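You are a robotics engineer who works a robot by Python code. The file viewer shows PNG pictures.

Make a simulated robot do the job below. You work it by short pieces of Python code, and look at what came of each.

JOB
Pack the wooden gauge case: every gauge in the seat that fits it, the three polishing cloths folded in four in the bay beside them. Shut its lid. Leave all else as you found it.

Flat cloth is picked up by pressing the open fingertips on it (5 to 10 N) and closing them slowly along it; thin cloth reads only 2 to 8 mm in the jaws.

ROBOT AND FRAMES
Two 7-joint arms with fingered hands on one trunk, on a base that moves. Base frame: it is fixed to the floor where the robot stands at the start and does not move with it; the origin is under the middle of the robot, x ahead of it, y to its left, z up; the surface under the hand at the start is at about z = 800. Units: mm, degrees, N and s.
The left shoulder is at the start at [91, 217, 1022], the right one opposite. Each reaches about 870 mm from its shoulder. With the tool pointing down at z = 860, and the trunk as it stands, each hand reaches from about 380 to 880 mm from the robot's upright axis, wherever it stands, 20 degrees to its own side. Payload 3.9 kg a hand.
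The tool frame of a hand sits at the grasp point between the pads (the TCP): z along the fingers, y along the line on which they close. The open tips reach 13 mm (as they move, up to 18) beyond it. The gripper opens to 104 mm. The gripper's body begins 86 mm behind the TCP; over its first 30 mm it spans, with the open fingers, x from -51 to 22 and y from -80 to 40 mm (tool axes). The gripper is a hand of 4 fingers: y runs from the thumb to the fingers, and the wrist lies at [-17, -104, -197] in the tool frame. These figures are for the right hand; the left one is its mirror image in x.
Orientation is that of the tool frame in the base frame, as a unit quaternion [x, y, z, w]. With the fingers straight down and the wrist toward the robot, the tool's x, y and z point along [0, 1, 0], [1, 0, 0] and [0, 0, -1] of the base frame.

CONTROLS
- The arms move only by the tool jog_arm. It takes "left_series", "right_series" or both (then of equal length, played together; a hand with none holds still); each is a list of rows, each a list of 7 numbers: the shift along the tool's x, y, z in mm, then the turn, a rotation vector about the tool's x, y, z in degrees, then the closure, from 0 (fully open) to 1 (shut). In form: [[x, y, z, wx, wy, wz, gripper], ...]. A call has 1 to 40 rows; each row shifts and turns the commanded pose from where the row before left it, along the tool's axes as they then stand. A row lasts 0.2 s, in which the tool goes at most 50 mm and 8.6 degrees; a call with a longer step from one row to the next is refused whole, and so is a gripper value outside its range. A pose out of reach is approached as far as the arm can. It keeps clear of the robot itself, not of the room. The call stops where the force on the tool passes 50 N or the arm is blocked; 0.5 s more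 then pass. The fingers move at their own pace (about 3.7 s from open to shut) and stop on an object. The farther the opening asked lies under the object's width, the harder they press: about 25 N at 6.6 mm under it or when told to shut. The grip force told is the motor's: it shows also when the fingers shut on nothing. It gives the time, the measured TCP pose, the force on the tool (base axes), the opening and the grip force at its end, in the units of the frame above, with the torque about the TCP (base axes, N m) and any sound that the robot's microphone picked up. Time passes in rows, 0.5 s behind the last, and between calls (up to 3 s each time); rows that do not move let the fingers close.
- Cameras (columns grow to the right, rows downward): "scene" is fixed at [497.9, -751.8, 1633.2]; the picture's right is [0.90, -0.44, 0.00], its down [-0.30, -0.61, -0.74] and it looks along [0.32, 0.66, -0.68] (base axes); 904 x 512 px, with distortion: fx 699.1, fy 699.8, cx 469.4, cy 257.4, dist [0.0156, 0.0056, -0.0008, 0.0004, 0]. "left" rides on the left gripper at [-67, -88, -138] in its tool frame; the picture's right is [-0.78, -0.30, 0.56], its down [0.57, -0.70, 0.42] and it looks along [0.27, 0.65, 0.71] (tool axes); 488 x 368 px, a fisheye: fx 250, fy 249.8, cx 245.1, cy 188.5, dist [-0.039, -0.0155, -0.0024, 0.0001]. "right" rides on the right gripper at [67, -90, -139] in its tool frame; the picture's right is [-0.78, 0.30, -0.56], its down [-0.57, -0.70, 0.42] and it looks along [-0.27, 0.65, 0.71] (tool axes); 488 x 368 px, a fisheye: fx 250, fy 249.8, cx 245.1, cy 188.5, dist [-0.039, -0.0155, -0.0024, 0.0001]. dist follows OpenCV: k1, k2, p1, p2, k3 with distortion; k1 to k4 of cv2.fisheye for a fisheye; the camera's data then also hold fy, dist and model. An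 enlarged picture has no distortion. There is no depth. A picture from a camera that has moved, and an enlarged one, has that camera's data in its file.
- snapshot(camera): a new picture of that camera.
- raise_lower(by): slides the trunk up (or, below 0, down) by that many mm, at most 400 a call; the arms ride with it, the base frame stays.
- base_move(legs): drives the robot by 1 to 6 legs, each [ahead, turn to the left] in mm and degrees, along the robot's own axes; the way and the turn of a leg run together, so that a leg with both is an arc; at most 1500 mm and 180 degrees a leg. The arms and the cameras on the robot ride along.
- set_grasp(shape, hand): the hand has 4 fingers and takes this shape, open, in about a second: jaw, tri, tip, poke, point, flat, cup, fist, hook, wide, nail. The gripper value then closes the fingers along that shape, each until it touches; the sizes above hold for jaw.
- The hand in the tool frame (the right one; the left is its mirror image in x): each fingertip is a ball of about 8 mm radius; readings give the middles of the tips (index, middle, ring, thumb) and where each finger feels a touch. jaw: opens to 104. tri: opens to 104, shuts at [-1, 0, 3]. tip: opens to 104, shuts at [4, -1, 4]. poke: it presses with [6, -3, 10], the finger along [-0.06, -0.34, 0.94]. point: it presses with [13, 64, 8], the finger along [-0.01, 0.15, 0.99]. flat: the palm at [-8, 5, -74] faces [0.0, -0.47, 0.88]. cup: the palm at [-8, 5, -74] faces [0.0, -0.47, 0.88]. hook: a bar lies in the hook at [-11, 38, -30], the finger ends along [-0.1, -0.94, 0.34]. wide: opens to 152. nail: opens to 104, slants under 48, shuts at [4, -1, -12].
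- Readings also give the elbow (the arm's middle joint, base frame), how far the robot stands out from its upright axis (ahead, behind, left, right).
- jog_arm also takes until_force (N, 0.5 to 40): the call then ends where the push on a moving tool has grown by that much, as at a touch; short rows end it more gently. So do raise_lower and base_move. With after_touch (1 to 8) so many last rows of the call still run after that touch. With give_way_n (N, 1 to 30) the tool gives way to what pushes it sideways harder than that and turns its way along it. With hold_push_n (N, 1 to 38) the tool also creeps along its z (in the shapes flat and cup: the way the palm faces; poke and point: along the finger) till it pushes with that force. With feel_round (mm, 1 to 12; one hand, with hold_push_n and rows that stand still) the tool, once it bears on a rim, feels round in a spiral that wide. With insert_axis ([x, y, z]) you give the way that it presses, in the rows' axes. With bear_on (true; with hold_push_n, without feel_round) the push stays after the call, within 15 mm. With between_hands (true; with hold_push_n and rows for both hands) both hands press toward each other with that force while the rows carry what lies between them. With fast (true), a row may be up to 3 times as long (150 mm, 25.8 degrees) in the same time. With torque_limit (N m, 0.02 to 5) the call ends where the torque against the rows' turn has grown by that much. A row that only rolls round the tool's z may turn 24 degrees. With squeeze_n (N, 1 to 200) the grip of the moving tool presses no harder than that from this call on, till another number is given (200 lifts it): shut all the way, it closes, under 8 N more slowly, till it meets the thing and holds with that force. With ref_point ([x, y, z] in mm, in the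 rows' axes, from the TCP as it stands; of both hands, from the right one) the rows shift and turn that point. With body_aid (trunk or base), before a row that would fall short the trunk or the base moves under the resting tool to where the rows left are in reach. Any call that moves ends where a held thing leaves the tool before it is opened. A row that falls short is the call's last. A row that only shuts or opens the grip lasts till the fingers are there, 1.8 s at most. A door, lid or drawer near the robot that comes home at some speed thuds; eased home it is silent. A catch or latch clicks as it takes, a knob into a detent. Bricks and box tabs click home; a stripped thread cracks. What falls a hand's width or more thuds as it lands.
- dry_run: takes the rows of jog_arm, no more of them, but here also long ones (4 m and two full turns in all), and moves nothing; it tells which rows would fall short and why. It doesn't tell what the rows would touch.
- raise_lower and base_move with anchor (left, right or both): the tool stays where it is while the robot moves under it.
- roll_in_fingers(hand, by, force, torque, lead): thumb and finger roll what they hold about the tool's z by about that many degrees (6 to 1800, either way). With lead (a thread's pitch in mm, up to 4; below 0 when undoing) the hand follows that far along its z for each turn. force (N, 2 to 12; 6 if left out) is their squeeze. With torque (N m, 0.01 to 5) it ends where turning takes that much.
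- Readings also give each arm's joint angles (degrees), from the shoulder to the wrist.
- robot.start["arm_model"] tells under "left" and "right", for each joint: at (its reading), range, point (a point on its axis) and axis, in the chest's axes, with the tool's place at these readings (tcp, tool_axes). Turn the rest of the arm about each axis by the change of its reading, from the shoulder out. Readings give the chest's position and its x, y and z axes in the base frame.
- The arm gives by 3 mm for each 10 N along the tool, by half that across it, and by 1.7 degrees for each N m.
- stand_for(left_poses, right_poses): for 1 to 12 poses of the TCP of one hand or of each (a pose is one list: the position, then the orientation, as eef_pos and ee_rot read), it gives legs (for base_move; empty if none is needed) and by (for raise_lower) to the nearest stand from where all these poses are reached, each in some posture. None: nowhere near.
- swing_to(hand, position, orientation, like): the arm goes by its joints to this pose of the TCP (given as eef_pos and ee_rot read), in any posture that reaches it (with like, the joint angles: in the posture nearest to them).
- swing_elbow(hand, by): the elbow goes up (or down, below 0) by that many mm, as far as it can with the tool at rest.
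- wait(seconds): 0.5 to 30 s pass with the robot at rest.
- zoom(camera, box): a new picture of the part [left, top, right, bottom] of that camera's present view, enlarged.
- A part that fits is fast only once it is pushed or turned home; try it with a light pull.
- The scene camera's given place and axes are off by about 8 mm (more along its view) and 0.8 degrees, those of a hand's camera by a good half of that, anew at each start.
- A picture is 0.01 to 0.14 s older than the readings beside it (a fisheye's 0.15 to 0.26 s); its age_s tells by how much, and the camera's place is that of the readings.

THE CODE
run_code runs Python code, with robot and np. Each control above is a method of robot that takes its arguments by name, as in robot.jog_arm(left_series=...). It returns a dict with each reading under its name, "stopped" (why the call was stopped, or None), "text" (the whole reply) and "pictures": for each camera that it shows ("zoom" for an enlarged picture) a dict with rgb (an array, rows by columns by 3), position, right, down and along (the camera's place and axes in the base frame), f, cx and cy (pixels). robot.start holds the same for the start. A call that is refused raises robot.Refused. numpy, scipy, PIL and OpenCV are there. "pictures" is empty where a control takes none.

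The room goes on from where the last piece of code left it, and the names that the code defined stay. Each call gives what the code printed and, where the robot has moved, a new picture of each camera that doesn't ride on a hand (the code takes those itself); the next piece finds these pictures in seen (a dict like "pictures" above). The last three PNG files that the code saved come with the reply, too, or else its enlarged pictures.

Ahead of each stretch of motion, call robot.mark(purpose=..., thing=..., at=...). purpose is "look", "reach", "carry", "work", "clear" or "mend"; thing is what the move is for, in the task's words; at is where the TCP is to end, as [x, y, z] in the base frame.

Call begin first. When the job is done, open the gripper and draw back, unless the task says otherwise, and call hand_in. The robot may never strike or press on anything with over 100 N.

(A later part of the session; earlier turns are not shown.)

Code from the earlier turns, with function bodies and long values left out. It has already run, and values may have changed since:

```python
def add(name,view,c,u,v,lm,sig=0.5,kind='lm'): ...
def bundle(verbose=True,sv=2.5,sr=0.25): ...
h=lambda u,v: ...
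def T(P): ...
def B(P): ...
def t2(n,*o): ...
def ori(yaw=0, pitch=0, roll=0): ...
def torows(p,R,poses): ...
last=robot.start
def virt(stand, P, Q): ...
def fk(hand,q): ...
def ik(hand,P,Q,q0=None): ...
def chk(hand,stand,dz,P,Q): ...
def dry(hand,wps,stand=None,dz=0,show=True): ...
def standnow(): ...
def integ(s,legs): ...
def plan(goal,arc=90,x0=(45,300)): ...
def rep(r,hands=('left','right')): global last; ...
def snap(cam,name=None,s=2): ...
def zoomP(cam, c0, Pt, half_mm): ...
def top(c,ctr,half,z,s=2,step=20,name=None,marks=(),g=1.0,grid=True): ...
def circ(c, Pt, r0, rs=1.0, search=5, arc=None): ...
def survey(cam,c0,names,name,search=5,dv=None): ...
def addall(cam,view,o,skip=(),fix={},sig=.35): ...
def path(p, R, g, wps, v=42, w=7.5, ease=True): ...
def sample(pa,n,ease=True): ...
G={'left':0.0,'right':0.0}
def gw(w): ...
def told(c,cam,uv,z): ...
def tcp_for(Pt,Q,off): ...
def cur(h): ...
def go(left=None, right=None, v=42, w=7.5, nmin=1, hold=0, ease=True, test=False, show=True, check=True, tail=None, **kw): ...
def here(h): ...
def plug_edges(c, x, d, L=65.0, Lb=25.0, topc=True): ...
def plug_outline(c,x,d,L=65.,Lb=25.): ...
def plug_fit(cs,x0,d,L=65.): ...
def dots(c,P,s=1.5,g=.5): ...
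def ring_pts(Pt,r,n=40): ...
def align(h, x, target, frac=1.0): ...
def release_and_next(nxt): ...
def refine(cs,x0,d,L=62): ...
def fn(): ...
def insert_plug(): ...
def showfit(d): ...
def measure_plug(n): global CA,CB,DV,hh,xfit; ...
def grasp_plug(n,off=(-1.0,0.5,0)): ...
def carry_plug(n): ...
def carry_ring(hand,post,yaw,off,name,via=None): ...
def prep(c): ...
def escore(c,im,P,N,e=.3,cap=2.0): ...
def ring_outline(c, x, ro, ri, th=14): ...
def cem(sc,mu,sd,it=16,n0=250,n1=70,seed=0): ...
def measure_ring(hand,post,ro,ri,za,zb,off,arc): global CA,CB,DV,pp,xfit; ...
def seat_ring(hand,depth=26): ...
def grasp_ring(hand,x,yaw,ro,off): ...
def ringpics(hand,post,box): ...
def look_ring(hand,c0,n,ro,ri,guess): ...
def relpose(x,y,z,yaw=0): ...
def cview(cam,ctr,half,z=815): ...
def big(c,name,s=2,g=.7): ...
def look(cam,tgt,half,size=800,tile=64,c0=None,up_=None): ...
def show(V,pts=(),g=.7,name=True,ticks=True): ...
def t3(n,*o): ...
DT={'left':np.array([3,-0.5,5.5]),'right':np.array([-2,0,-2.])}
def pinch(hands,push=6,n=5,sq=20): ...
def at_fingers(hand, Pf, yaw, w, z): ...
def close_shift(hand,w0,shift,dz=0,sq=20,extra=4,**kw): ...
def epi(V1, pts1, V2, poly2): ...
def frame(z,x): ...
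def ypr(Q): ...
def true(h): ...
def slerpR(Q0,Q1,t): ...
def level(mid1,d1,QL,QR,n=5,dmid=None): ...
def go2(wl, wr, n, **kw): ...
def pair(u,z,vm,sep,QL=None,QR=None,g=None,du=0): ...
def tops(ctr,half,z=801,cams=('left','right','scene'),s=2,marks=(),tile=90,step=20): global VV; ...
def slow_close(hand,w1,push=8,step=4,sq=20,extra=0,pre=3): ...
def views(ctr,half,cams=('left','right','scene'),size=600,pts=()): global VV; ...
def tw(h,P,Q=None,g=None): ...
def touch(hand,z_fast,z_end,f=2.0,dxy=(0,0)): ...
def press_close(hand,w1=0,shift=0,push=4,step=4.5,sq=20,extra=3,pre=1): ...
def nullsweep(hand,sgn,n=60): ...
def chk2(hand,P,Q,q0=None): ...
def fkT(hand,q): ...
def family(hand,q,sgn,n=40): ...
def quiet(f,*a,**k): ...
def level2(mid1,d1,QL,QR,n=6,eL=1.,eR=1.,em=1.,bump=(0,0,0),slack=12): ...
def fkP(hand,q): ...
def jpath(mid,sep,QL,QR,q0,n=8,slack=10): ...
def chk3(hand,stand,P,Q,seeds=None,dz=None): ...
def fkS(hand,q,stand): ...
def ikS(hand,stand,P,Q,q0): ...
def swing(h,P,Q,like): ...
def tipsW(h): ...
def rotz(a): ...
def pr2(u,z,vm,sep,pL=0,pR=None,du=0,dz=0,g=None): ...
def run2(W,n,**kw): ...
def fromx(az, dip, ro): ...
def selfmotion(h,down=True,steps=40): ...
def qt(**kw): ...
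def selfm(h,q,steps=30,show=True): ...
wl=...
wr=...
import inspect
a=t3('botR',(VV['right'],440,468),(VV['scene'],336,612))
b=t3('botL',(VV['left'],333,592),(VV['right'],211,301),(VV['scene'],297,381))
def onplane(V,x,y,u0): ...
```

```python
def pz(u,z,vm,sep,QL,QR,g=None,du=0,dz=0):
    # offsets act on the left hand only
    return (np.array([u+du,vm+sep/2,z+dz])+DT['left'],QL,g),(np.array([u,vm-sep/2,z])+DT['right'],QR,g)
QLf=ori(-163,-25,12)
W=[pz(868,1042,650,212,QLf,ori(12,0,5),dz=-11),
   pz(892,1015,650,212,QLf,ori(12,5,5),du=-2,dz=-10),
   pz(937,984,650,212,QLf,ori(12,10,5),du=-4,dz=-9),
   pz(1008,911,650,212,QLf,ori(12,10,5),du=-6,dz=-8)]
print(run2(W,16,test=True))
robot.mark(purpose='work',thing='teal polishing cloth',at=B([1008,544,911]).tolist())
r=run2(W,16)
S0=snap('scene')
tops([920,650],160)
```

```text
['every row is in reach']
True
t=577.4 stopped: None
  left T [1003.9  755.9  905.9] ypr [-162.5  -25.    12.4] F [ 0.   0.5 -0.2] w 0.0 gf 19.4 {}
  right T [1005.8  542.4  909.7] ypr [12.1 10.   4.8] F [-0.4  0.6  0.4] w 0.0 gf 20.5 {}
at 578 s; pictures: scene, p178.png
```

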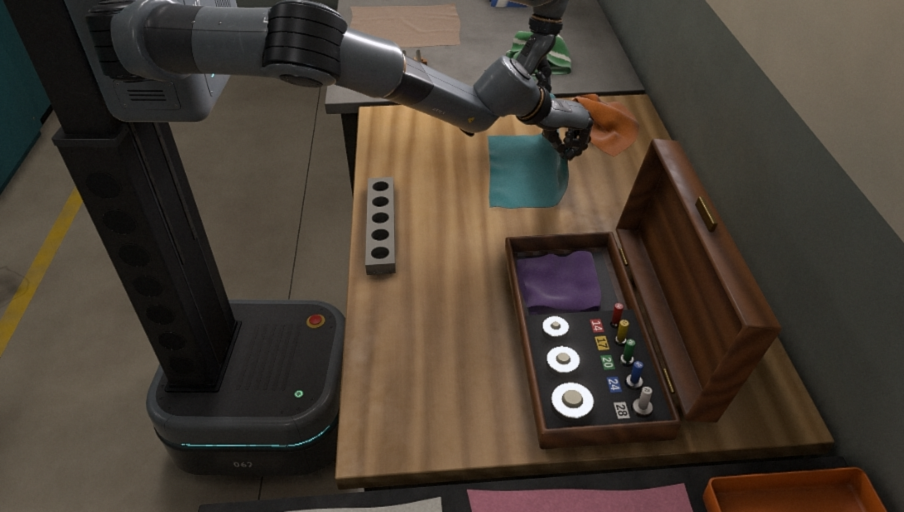

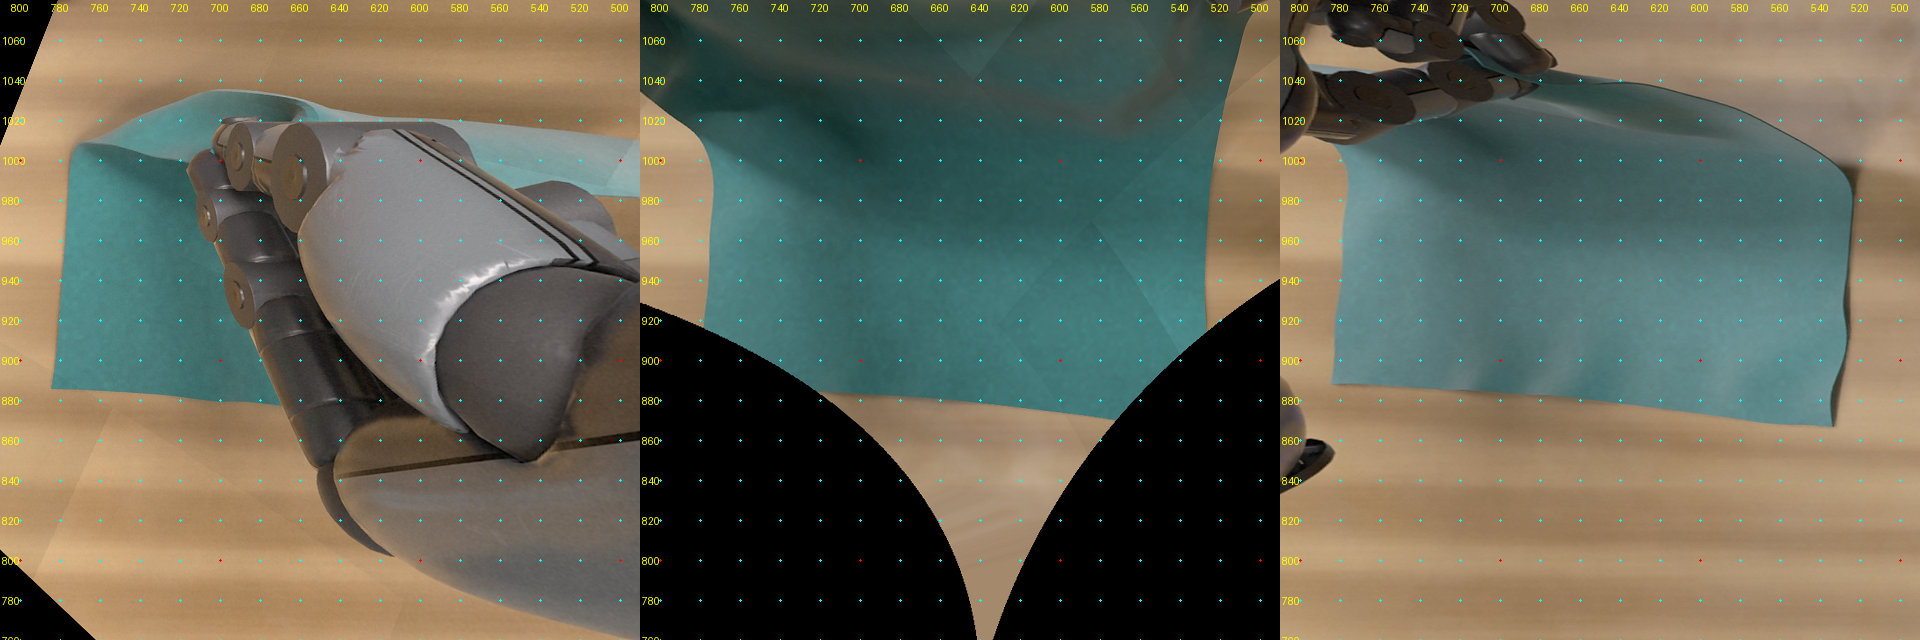

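```python
def p2(L,R_,QL,QR,g=None):
    return (np.array(L,float)+DT['left'],QL,g),(np.array(R_,float)+DT['right'],QR,g)
W=[p2((992,757,897),(982,542,903),QLf,ori(12,10,5)),
   p2((965,760,875),(942,544,880),QLf,ori(12,14,5)),
   p2((936,762,844),(906,546,847),ori(-165,-25,10),ori(11,18,5)),
   p2((923,763,823),(893,547,822),ori(-166,-24,9),ori(10,20,5))]
print(run2(W,12,test=True))
robot.mark(purpose='work',thing='teal polishing cloth',at=B([893,547,822]).tolist())
r=run2(W,12)
S0=snap('scene')
tops([930,650],160)
views([923,763,820],60,size=640)
```

```text
['every row is in reach']
True
t=580.4 stopped: None
  left T [925.1 762.5 826. ] ypr [-165.7  -23.9    9.3] F [0.3 0.  0.2] w 0.0 gf 20.3 {}
  right T [891.  544.9 820.6] ypr [10.1 20.   4.9] F [-0.8  1.   0.7] w 0.0 gf 20.1 {}
at 580 s; pictures: scene, p179.png, p180.png
```

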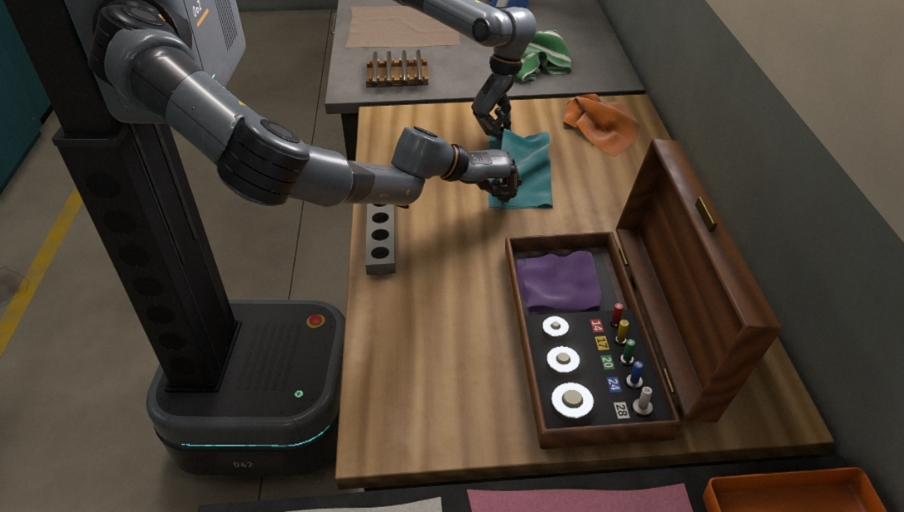

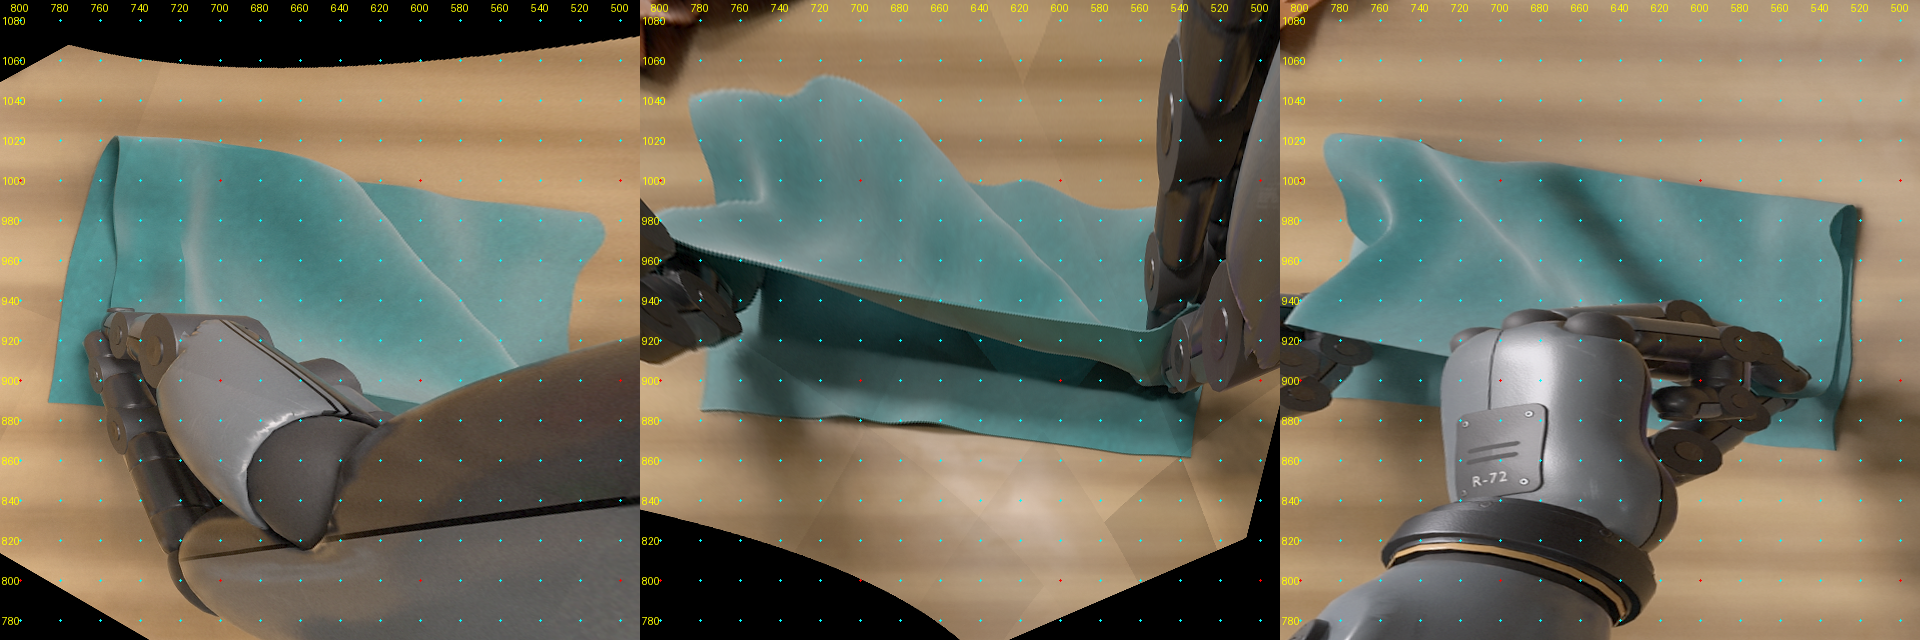

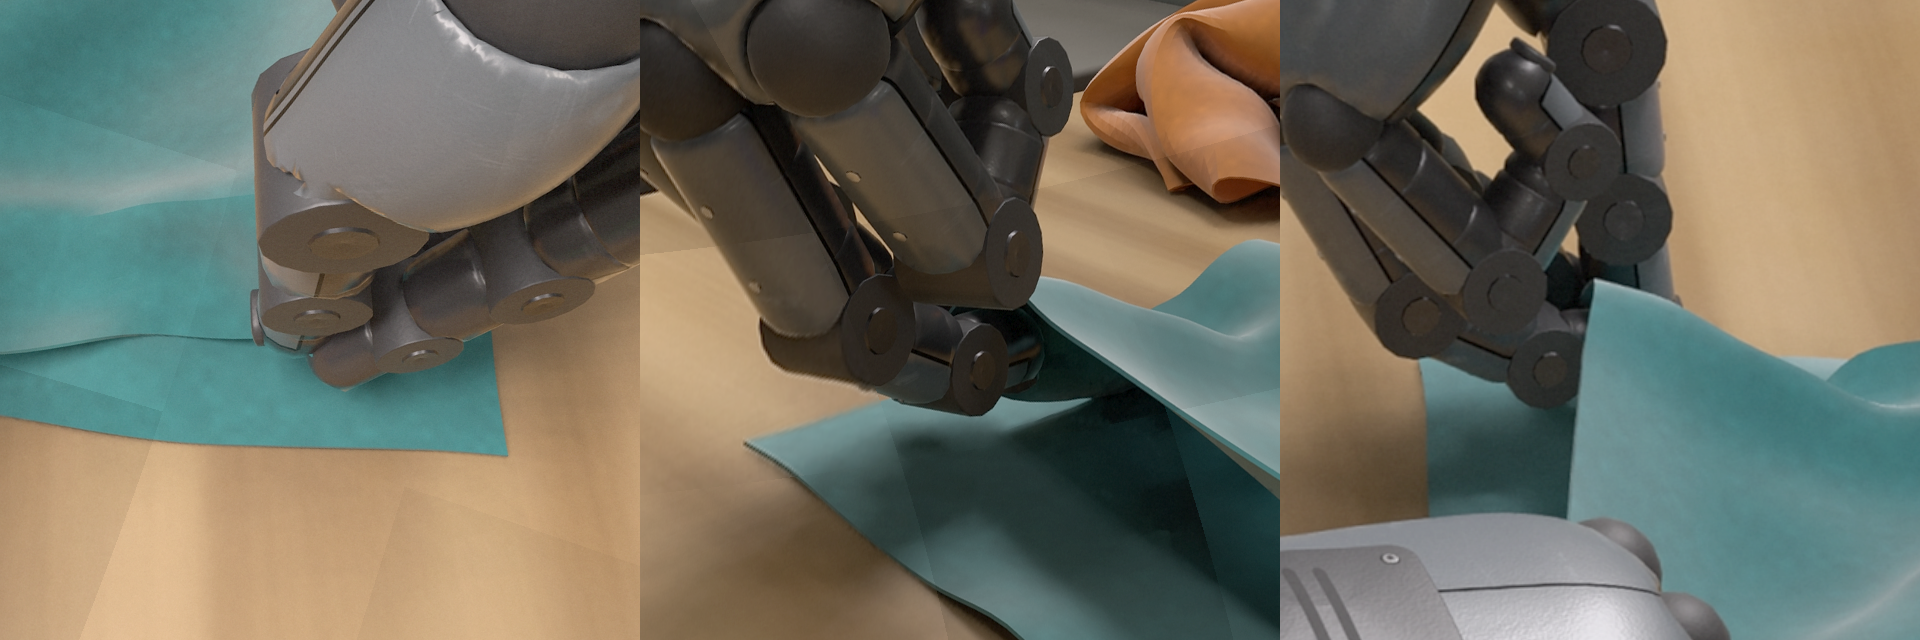

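```python
t3('top edge at thumb',(VV['right'],390,278),(VV['scene'],315,281))
print(tipsW('left'))
print(last['left_joint angles'],T(last['left_elbow']),last['right_joint angles'],T(last['right_elbow']))
views([895,548,820],50,size=640,cams=('right','scene'))
```

```text
top edge at thumb [919.7 742.6 838.2] [2.8 2.8]
[array([921.7, 769.7, 818.3]), array([926.5, 752.4, 821. ]), array([903.2, 738.4, 886.9]), array([928.8, 763.6, 822.8])]
[61.2, 40.2, -60.7, 75.6, 87.8, -85.7, -122.0] [ 649.8  982.4 1094.2] [63.6, 56.9, -98.7, 101.1, -10.1, -35.9, 112.6] [ 542.4  241.4 1125. ]
at 580 s; pictures: p181.png
```

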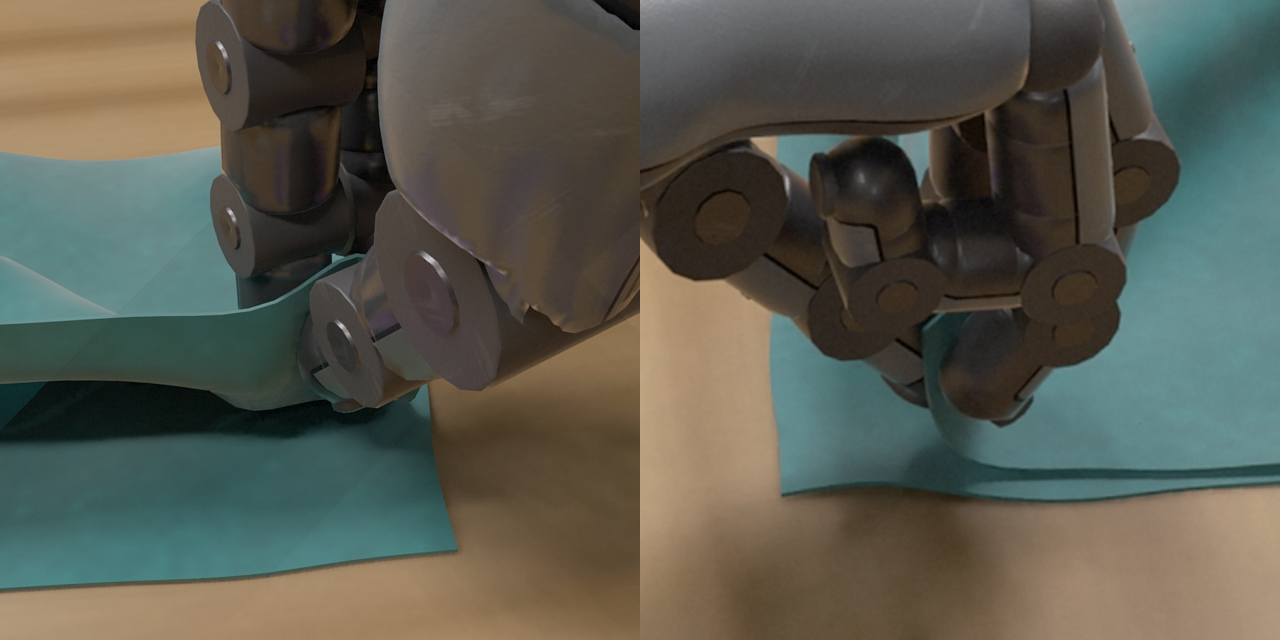

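```python
QLe=ori(-166,-24,9);QRe=ori(10,20,5)
r=run2([p2((916,768,823),(893,546,822),QLe,QRe)],2)
robot.mark(purpose='clear',thing='teal polishing cloth',at=B([850,546,905]).tolist())
g22=gw(22)
rows=[[0]*6+[g22]]*3
r=robot.jog_arm(left_series=rows,right_series=rows);G['left']=G['right']=g22;rep(r)
W=[p2((898,769,830),(875,545,830),QLe,QRe),p2((874,770,845),(851,545,845),QLe,QRe),p2((855,790,905),(845,560,905),ori(-150,-15,9),ori(14,12,5),g=gw(34))]
print(run2(W,10,test=True))
r=run2(W,10)
S0=snap('scene')
tops([930,650],160)
```

```text
t=581.3 stopped: None
  left T [918.2 767.2 825.9] ypr [-165.7  -24.     9.3] F [ 0.3 -0.5  0.1] w 0.0 gf 20.3 {}
  right T [890.6 544.9 820.6] ypr [10.1 20.   4.9] F [-0.6  1.7  0.9] w 0.0 gf 20.0 {}
t=582.6 stopped: None
  left T [918.3 767.5 825.7] ypr [-165.7  -24.     9.3] F [0.5 0.3 0.4] w 22.6 gf 0.1 {'left_mean force': [0.47, 0.04, 0.01]}
  right T [890.8 544.7 820.6] ypr [10.1 20.   4.9] F [-0.8  0.6  1. ] w 24.4 gf 0.2 {'right_mean force': [-0.3, 1.09, 0.88]}
['every row is in reach']
True
t=585.1 stopped: None
  left T [857.7 790.  908.4] ypr [-149.8  -14.8    9.2] F [0.3 0.3 0.4] w 33.3 gf 0.1 {}
  right T [842.1 558.6 903.1] ypr [14.  11.9  4.8] F [-0.3  0.6  0.3] w 34.8 gf 0.1 {}
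at 585 s; pictures: scene, p182.png
```

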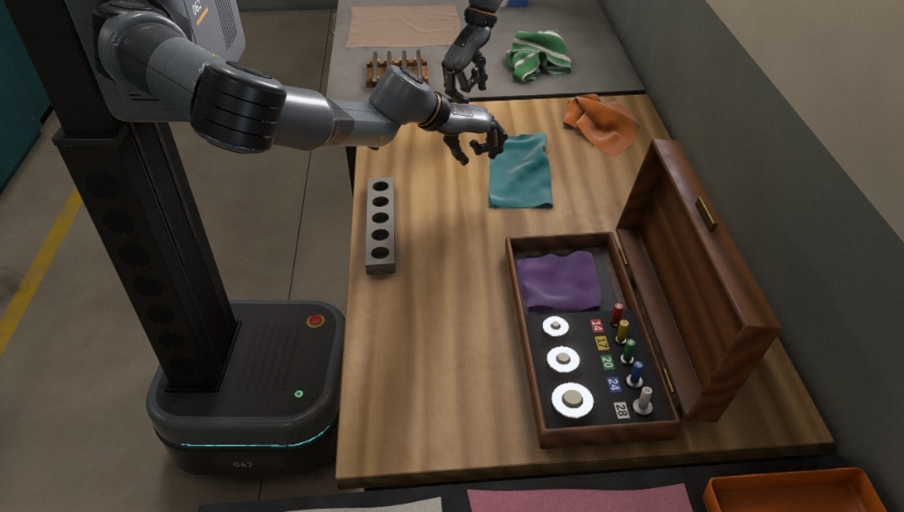

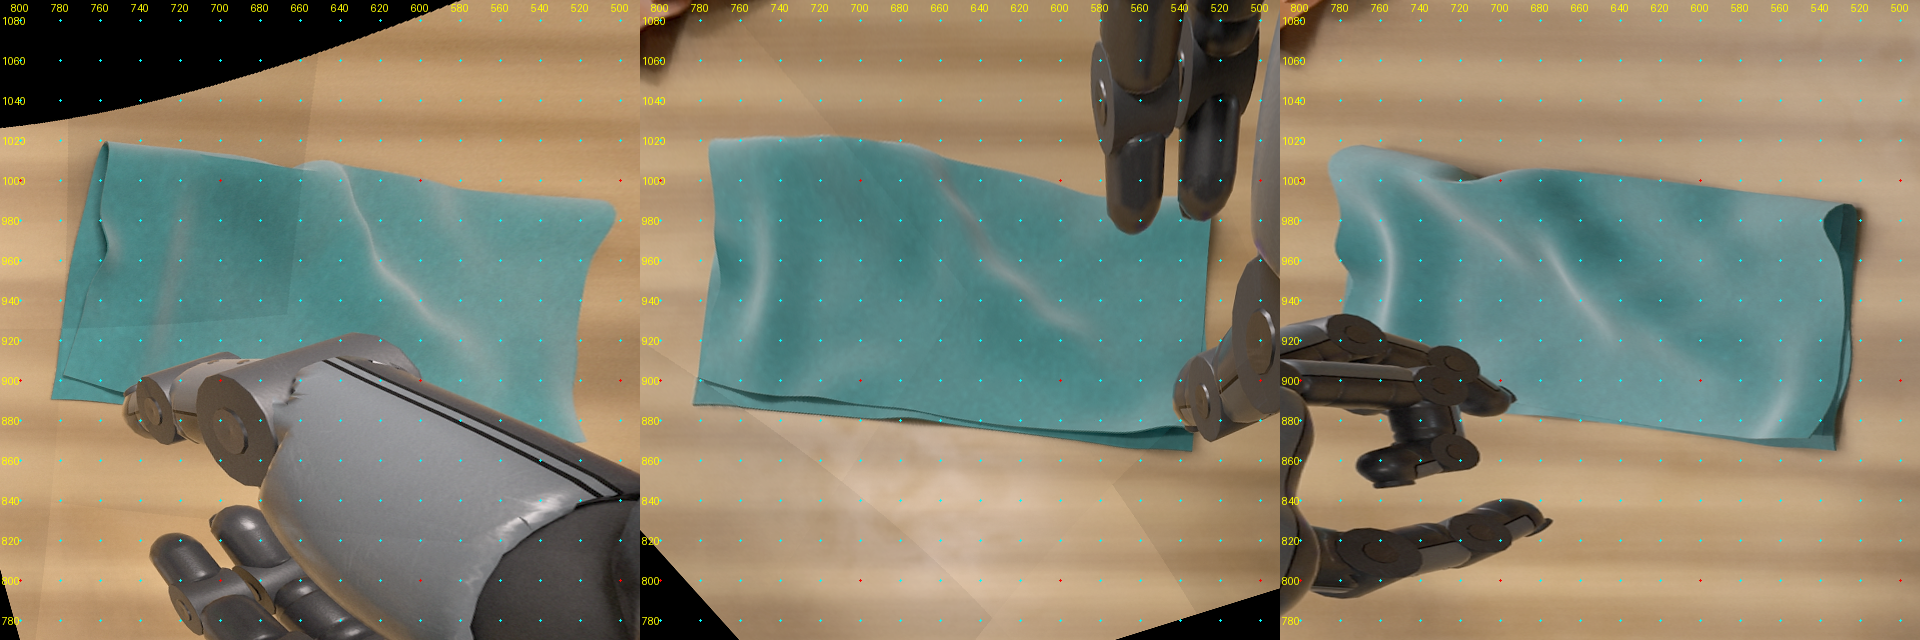

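```python
print(last['left_joint angles'],last['right_joint angles'], standnow())
for pit in (3,8,12):
    print(pit,qt(right=[tw('right',(950,680,900),ori(28,6,0),gw(34)),tw('right',(1008,754,860),ori(35,pit,0)),tw('right',(1008,754,803),ori(35,pit,0))]))
views([1005,760,808],45,size=640)
```

```text
[57.6, 55.3, -51.3, 95.9, 100.8, -90.3, -99.3] [80.6, 66.9, -104.9, 120.8, 15.5, -38.6, 98.5] [279.8 677.4  -5.4]
3 (True, "10 rows: ['every row is in reach']")
8 (True, "10 rows: ['every row is in reach']")
12 (True, "10 rows: ['every row is in reach']")
at 585 s; pictures: scene, p183.png
```

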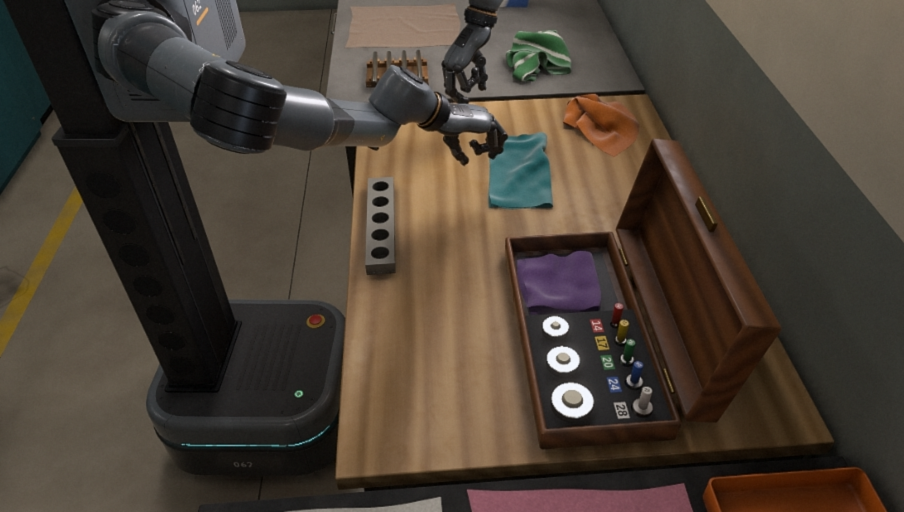

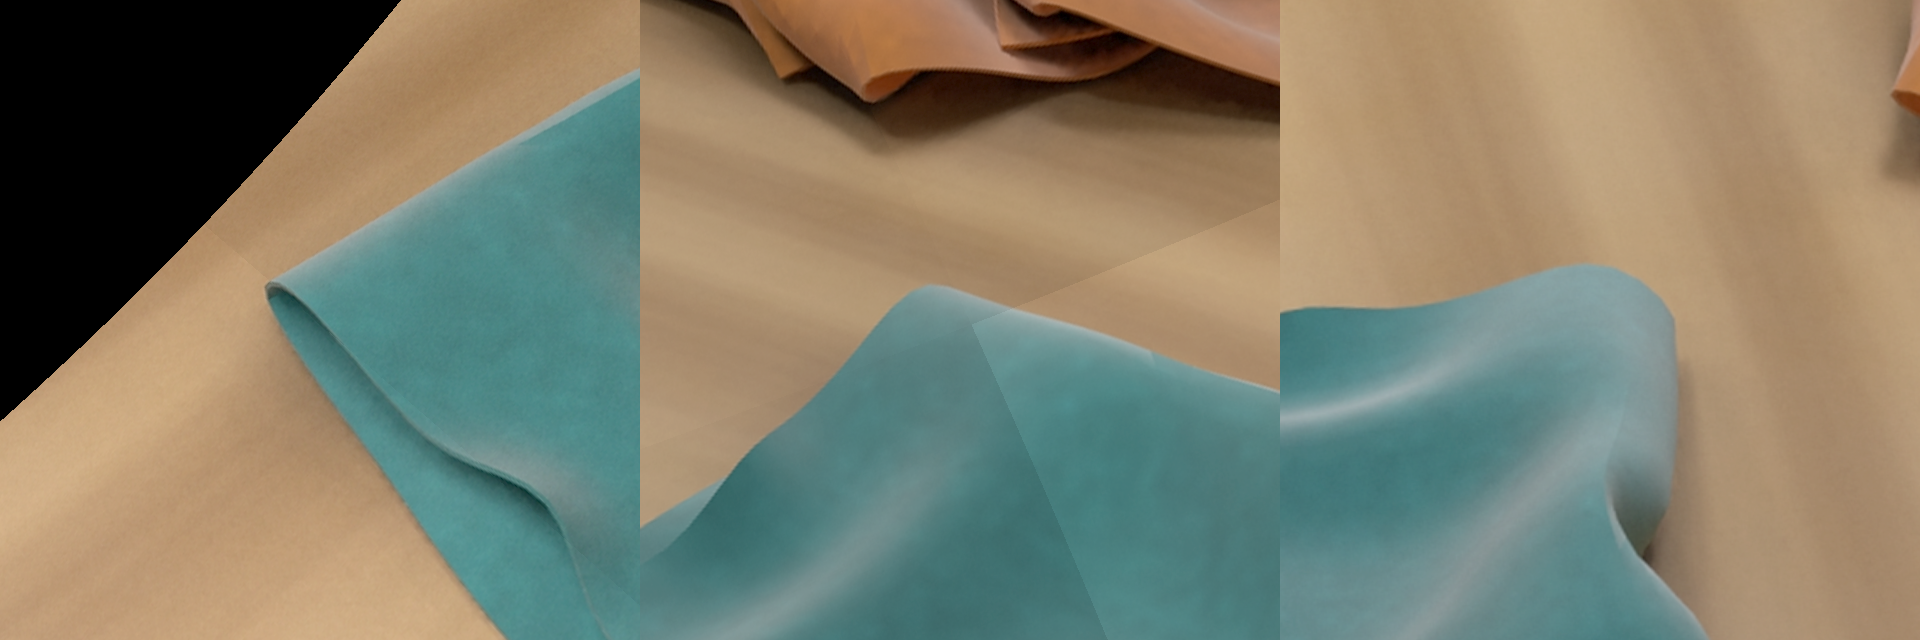

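```python
t3('crease corner',(VV['left'],272,286),(VV['right'],285,286),(VV['scene'],345,270))
st=standnow()
q0=np.array(last['left_joint angles'])
q1,e,m,el=ikS('left',st,(830,900,915),ori(0,0,-40),[14,64,-35,120,45,-35,70]);print(q1,e,m)
for t in np.linspace(0,1,9):
    P,R,E,Wr=fkS('left',q0+(q1-q0)*t,st);print(P.round(),ypr(R) if False else T(R[:,2]).round(2),E.round(),Wr.round())
```

```text
crease corner [1008.9  765.3  812.3] [2.6 3.3 0.8]
[ -6.3  49.4   3.7 122.4  66.1 -56.6  38.4] 0.0007004155531253787 21.585828222265008
[856. 793. 909.] [ 0.3 -0.  -0.9] [ 618. 1054. 1123.] [ 892.  832. 1126.]
[847. 790. 895.] [ 0.2  0.1 -1. ] [ 601. 1063. 1094.] [ 879.  846. 1109.]
[838. 790. 886.] [ 0.1  0.1 -1. ] [ 581. 1072. 1068.] [ 864.  864. 1095.]
[831. 793. 881.] [ 0.  0. -1.] [ 556. 1081. 1045.] [ 848.  887. 1083.]
[827. 800. 881.] [-0.1 -0.  -1. ] [ 528. 1089. 1025.] [ 830.  914. 1073.]
[827. 814. 884.] [-0.1 -0.2 -1. ] [ 497. 1097. 1009.] [ 810.  943. 1065.]
[828. 834. 892.] [-0.2 -0.3 -0.9] [ 464. 1104.  997.] [ 786.  975. 1060.]
[831. 863. 903.] [-0.1 -0.5 -0.9] [ 428. 1109.  989.] [ 759. 1007. 1057.]
[833. 900. 918.] [-0.  -0.6 -0.8] [ 392. 1113.  986.] [ 729. 1039. 1058.]
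at 585 s; pictures: none, as the robot has not moved
```

```python
robot.mark(purpose='reach',thing='teal polishing cloth',at=B([830,900,915]).tolist())
swing('left',(830,900,915),ori(0,0,-40),[14,64,-35,120,45,-35,70])
robot.mark(purpose='reach',thing='teal polishing cloth',at=B([1006,752,812]).tolist())
go(right=[tw('right',(950,685,890),ori(28,6,0),gw(34)),tw('right',(1003,749,856),ori(35,3,0)),tw('right',(1006,752,838),ori(35,3,0))],v=36)
S0=snap('scene')
print(tipsW('right'))
views([1005,755,815],55,size=640)
```

```text
t=588.2 stopped: None
  left T [833.3 899.7 917.6] ypr [  0.2   0.2 -40. ] F [ 0.2  0.4 -0.6] w 33.3 gf 0.1 {}
[-8.8, 67.6, -2.5, 123.0, 72.8, -40.6, 45.0] [ 396.2 1157.6 1060.9]
t=590.5 stopped: None
  right T [1003.8  750.8  835.7] ypr [35.   2.7 -0.5] F [-0.2  0.5  0.6] w 34.8 gf 0.0 {}
[array([1021.5,  772.6,  835.2]), array([1032.2,  755.8,  835.3]), array([1015. ,  722.1,  891.6]), array([986.2, 736.9, 834.3])]
at 590 s; pictures: scene, p184.png
```

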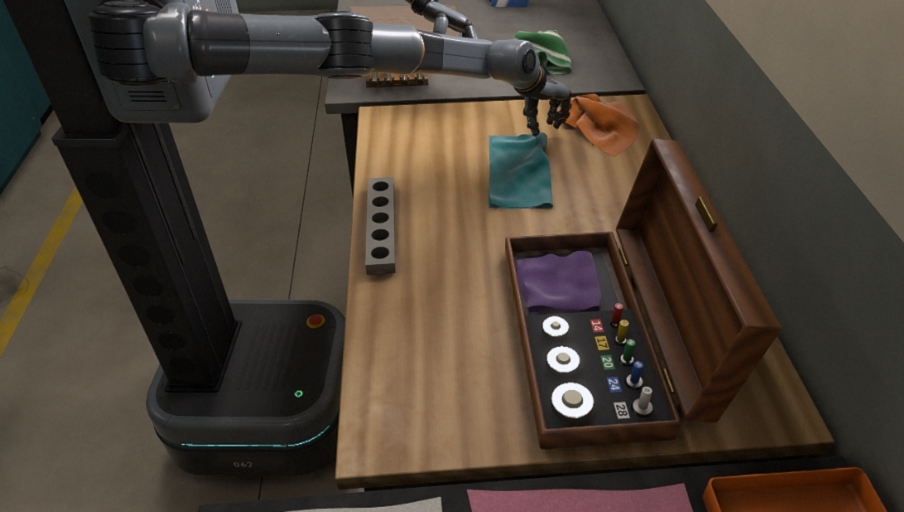

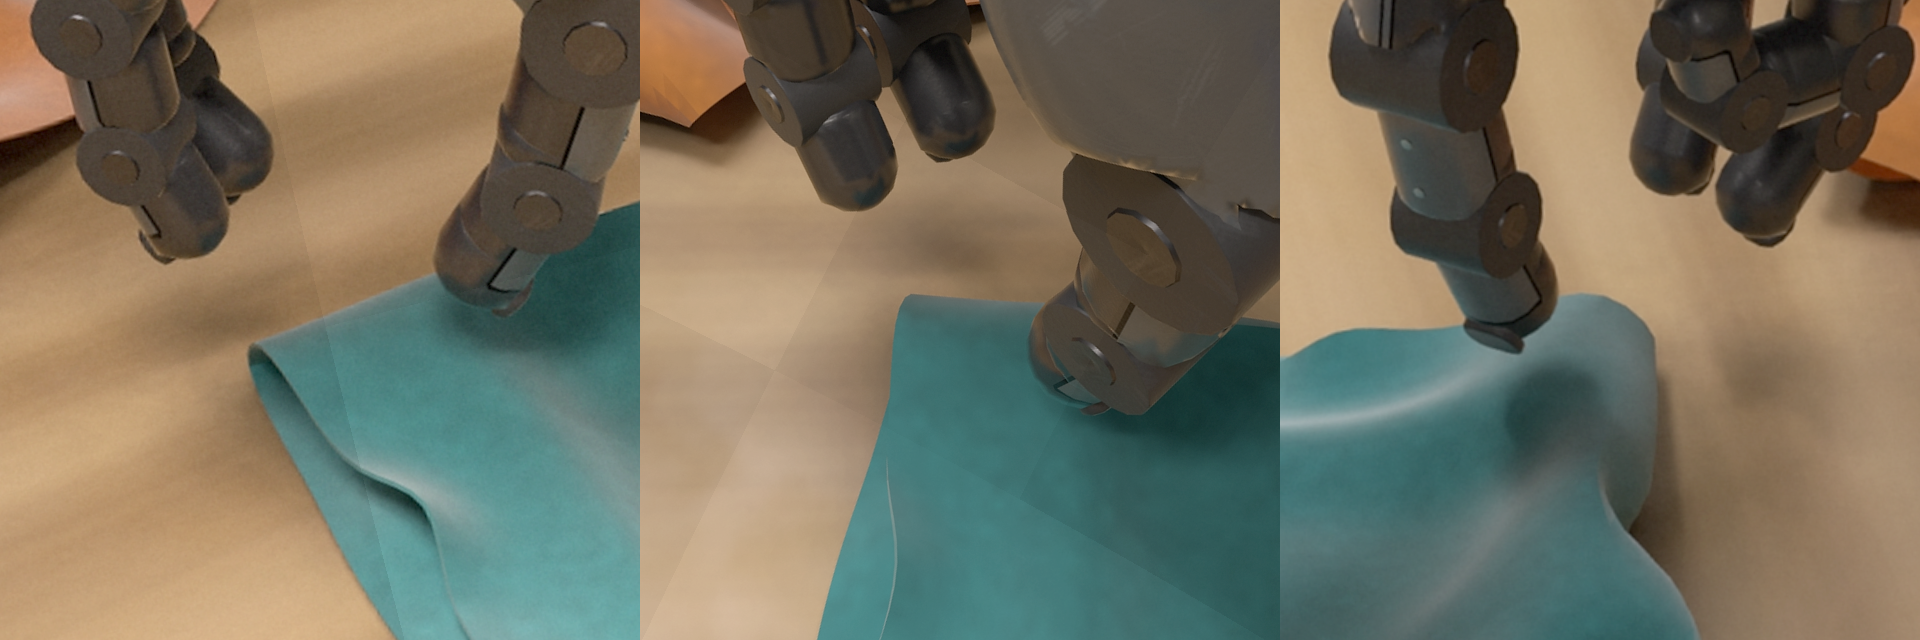

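```python
robot.mark(purpose='reach',thing='teal polishing cloth',at=B([1002,748,811]).tolist())
touch('right',821,803,2,dxy=(-1,-1))
press_close('right',shift=-8,push=3.5)
S0=snap('scene')
print(tipsW('right'))
views([1000,750,812],55,size=640)
```

```text
t=591.4 stopped: None
  right T [1003.   749.4  820.1] ypr [35.   2.7 -0.5] F [-0.1  0.4  0.4] w 34.8 gf 0.0 {}
t=593.0 stopped: stopped in row 5 (right hand): the force on the tool changed by as much as was asked; the commanded pose now lies on the row's line, as far along as the tool got
  right T [1002.9  748.7  811. ] ypr [34.9  2.8 -0.6] F [-0.   0.6  1.1] w 33.3 gf 0.0 {}
   stopped in row 5 (right hand) the force on the tool changed by as much as was asked; the commanded pose now lies on the row's line, as far along as the tool got
  > ["stopped in row 5 (right hand): the force on the tool changed by as much as was asked; the commanded pose now lies on the row's line, as far along as the tool got"]
t=595.9 stopped: None
  right T [996.9 744.4 809.1] ypr [34.9  3.  -0.5] F [-0.3  0.8  3.5] w 3.7 gf 20.0 {'right_mean force': [0.55, 0.68, 4.31]}
[[8.6, 9.3, 2.7], [-10.7, 5.6, 1.7], [-30.2, -5.4, -65.2], [0.7, 1.6, -1.6]]
[array([1001.7,  756.8,  808.8]), array([1009.7,  738.8,  809.8]), array([1008.5,  715. ,  876.2]), array([999.7, 745.8, 812.8])]
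at 596 s; pictures: scene, p185.png
```

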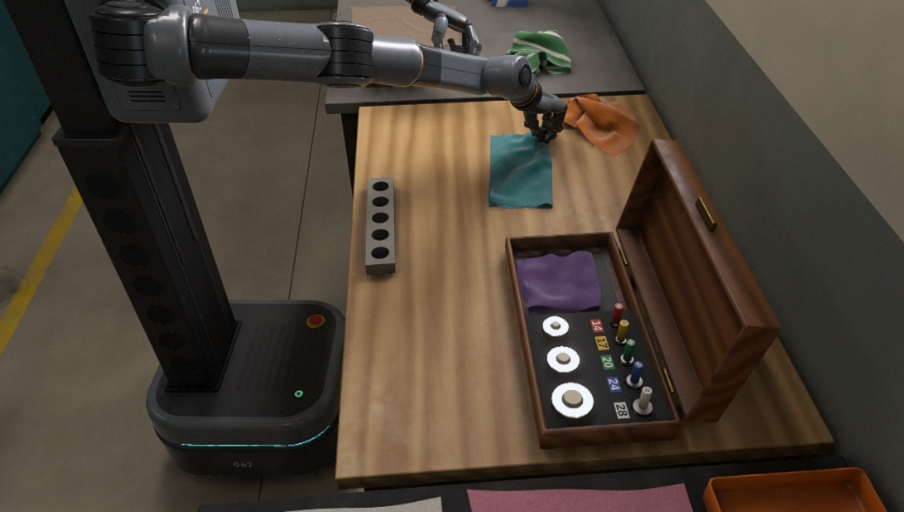

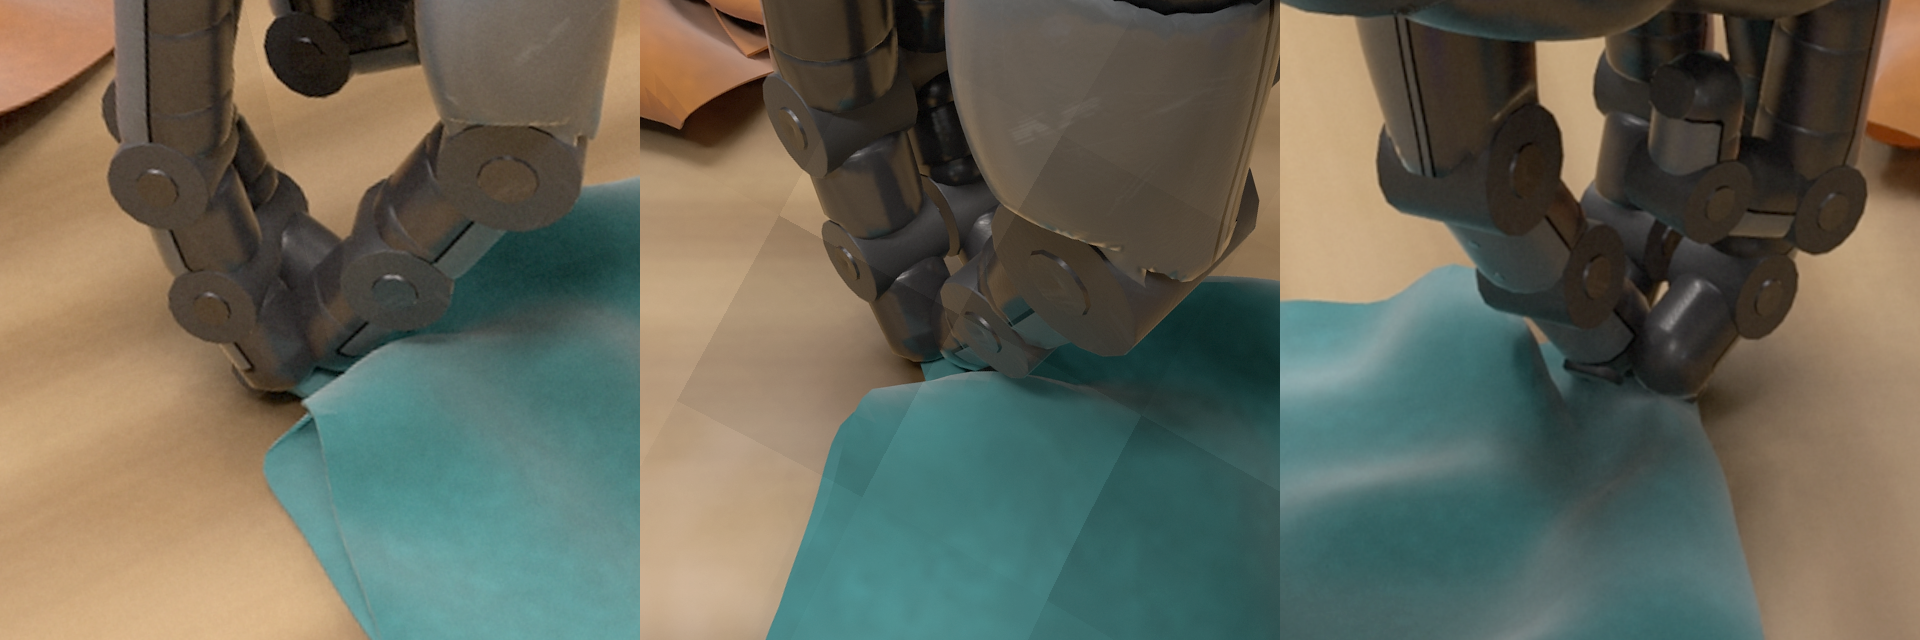

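```python
robot.mark(purpose='work',thing='teal polishing cloth',at=B([912,750,915]).tolist())
go(right=[tw('right',(997,745,824),ori(35,3,0)),tw('right',(988,746,848),ori(32,3,0))],v=12)
S0=snap('scene')
print(last['right_fingertips'])
views([975,750,830],70,size=640)
```

```text
t=596.8 stopped: stopped in row 3 (right hand): the held thing left the tool; the commanded pose is now the measured one
  right T [990.5 745.9 832.6] ypr [33.4  2.9  0.1] F [-0.5  0.4  0.5] w 0.0 gf 5.2 {}
   stopped in row 3 (right hand) the held thing left the tool; the commanded pose is now the measured one
  > ['stopped in row 3 (right hand): the held thing left the tool; the commanded pose is now the measured one']
[[8.2, 9.6, 6.5], [-11.1, 3.9, 3.2], [-29.8, -7.6, -54.0], [1.0, 0.0, 1.8]]
at 597 s; pictures: scene, p186.png
```

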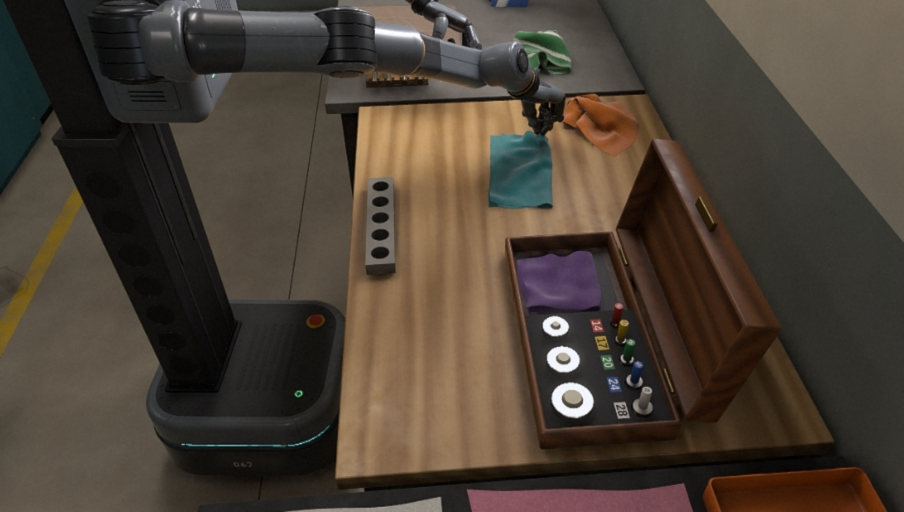

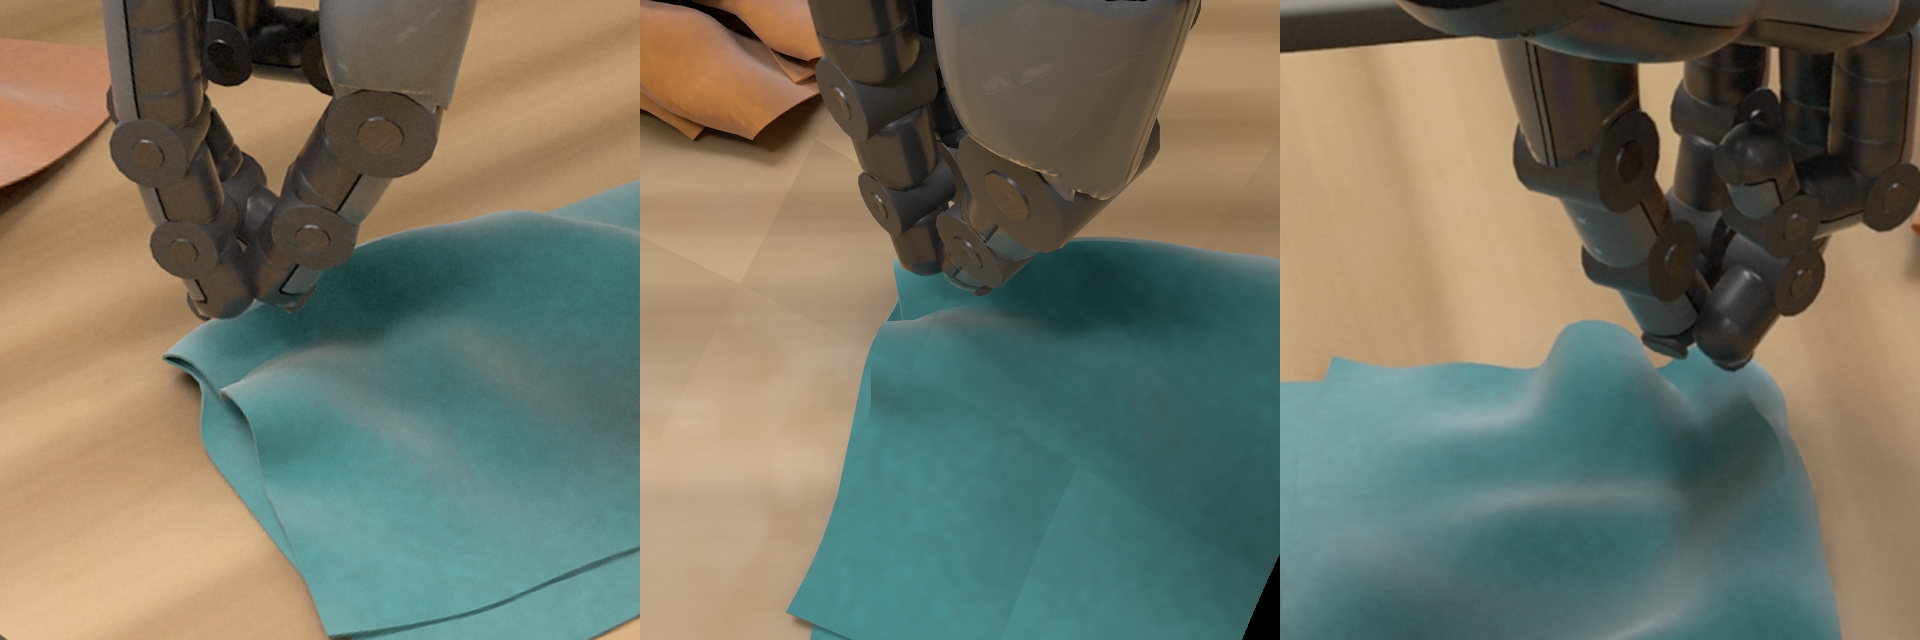

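```python
t3('corner',(VV['left'],165,357),(VV['right'],895-640,262))
t3('ridge end',(VV['left'],222,389),(VV['right'],886-640,322),(VV['scene'],1590-1280,322))
views([990,755,812],45,size=640)
tops([960,720],90,z=806,s=3.5)
```

```text
corner [1012.5  766.9  803.8] [0.2 0.2]
ridge end [980.  769.7 817.8] [2.8 3.6 3.6]
at 597 s; pictures: p187.png, p188.png
```

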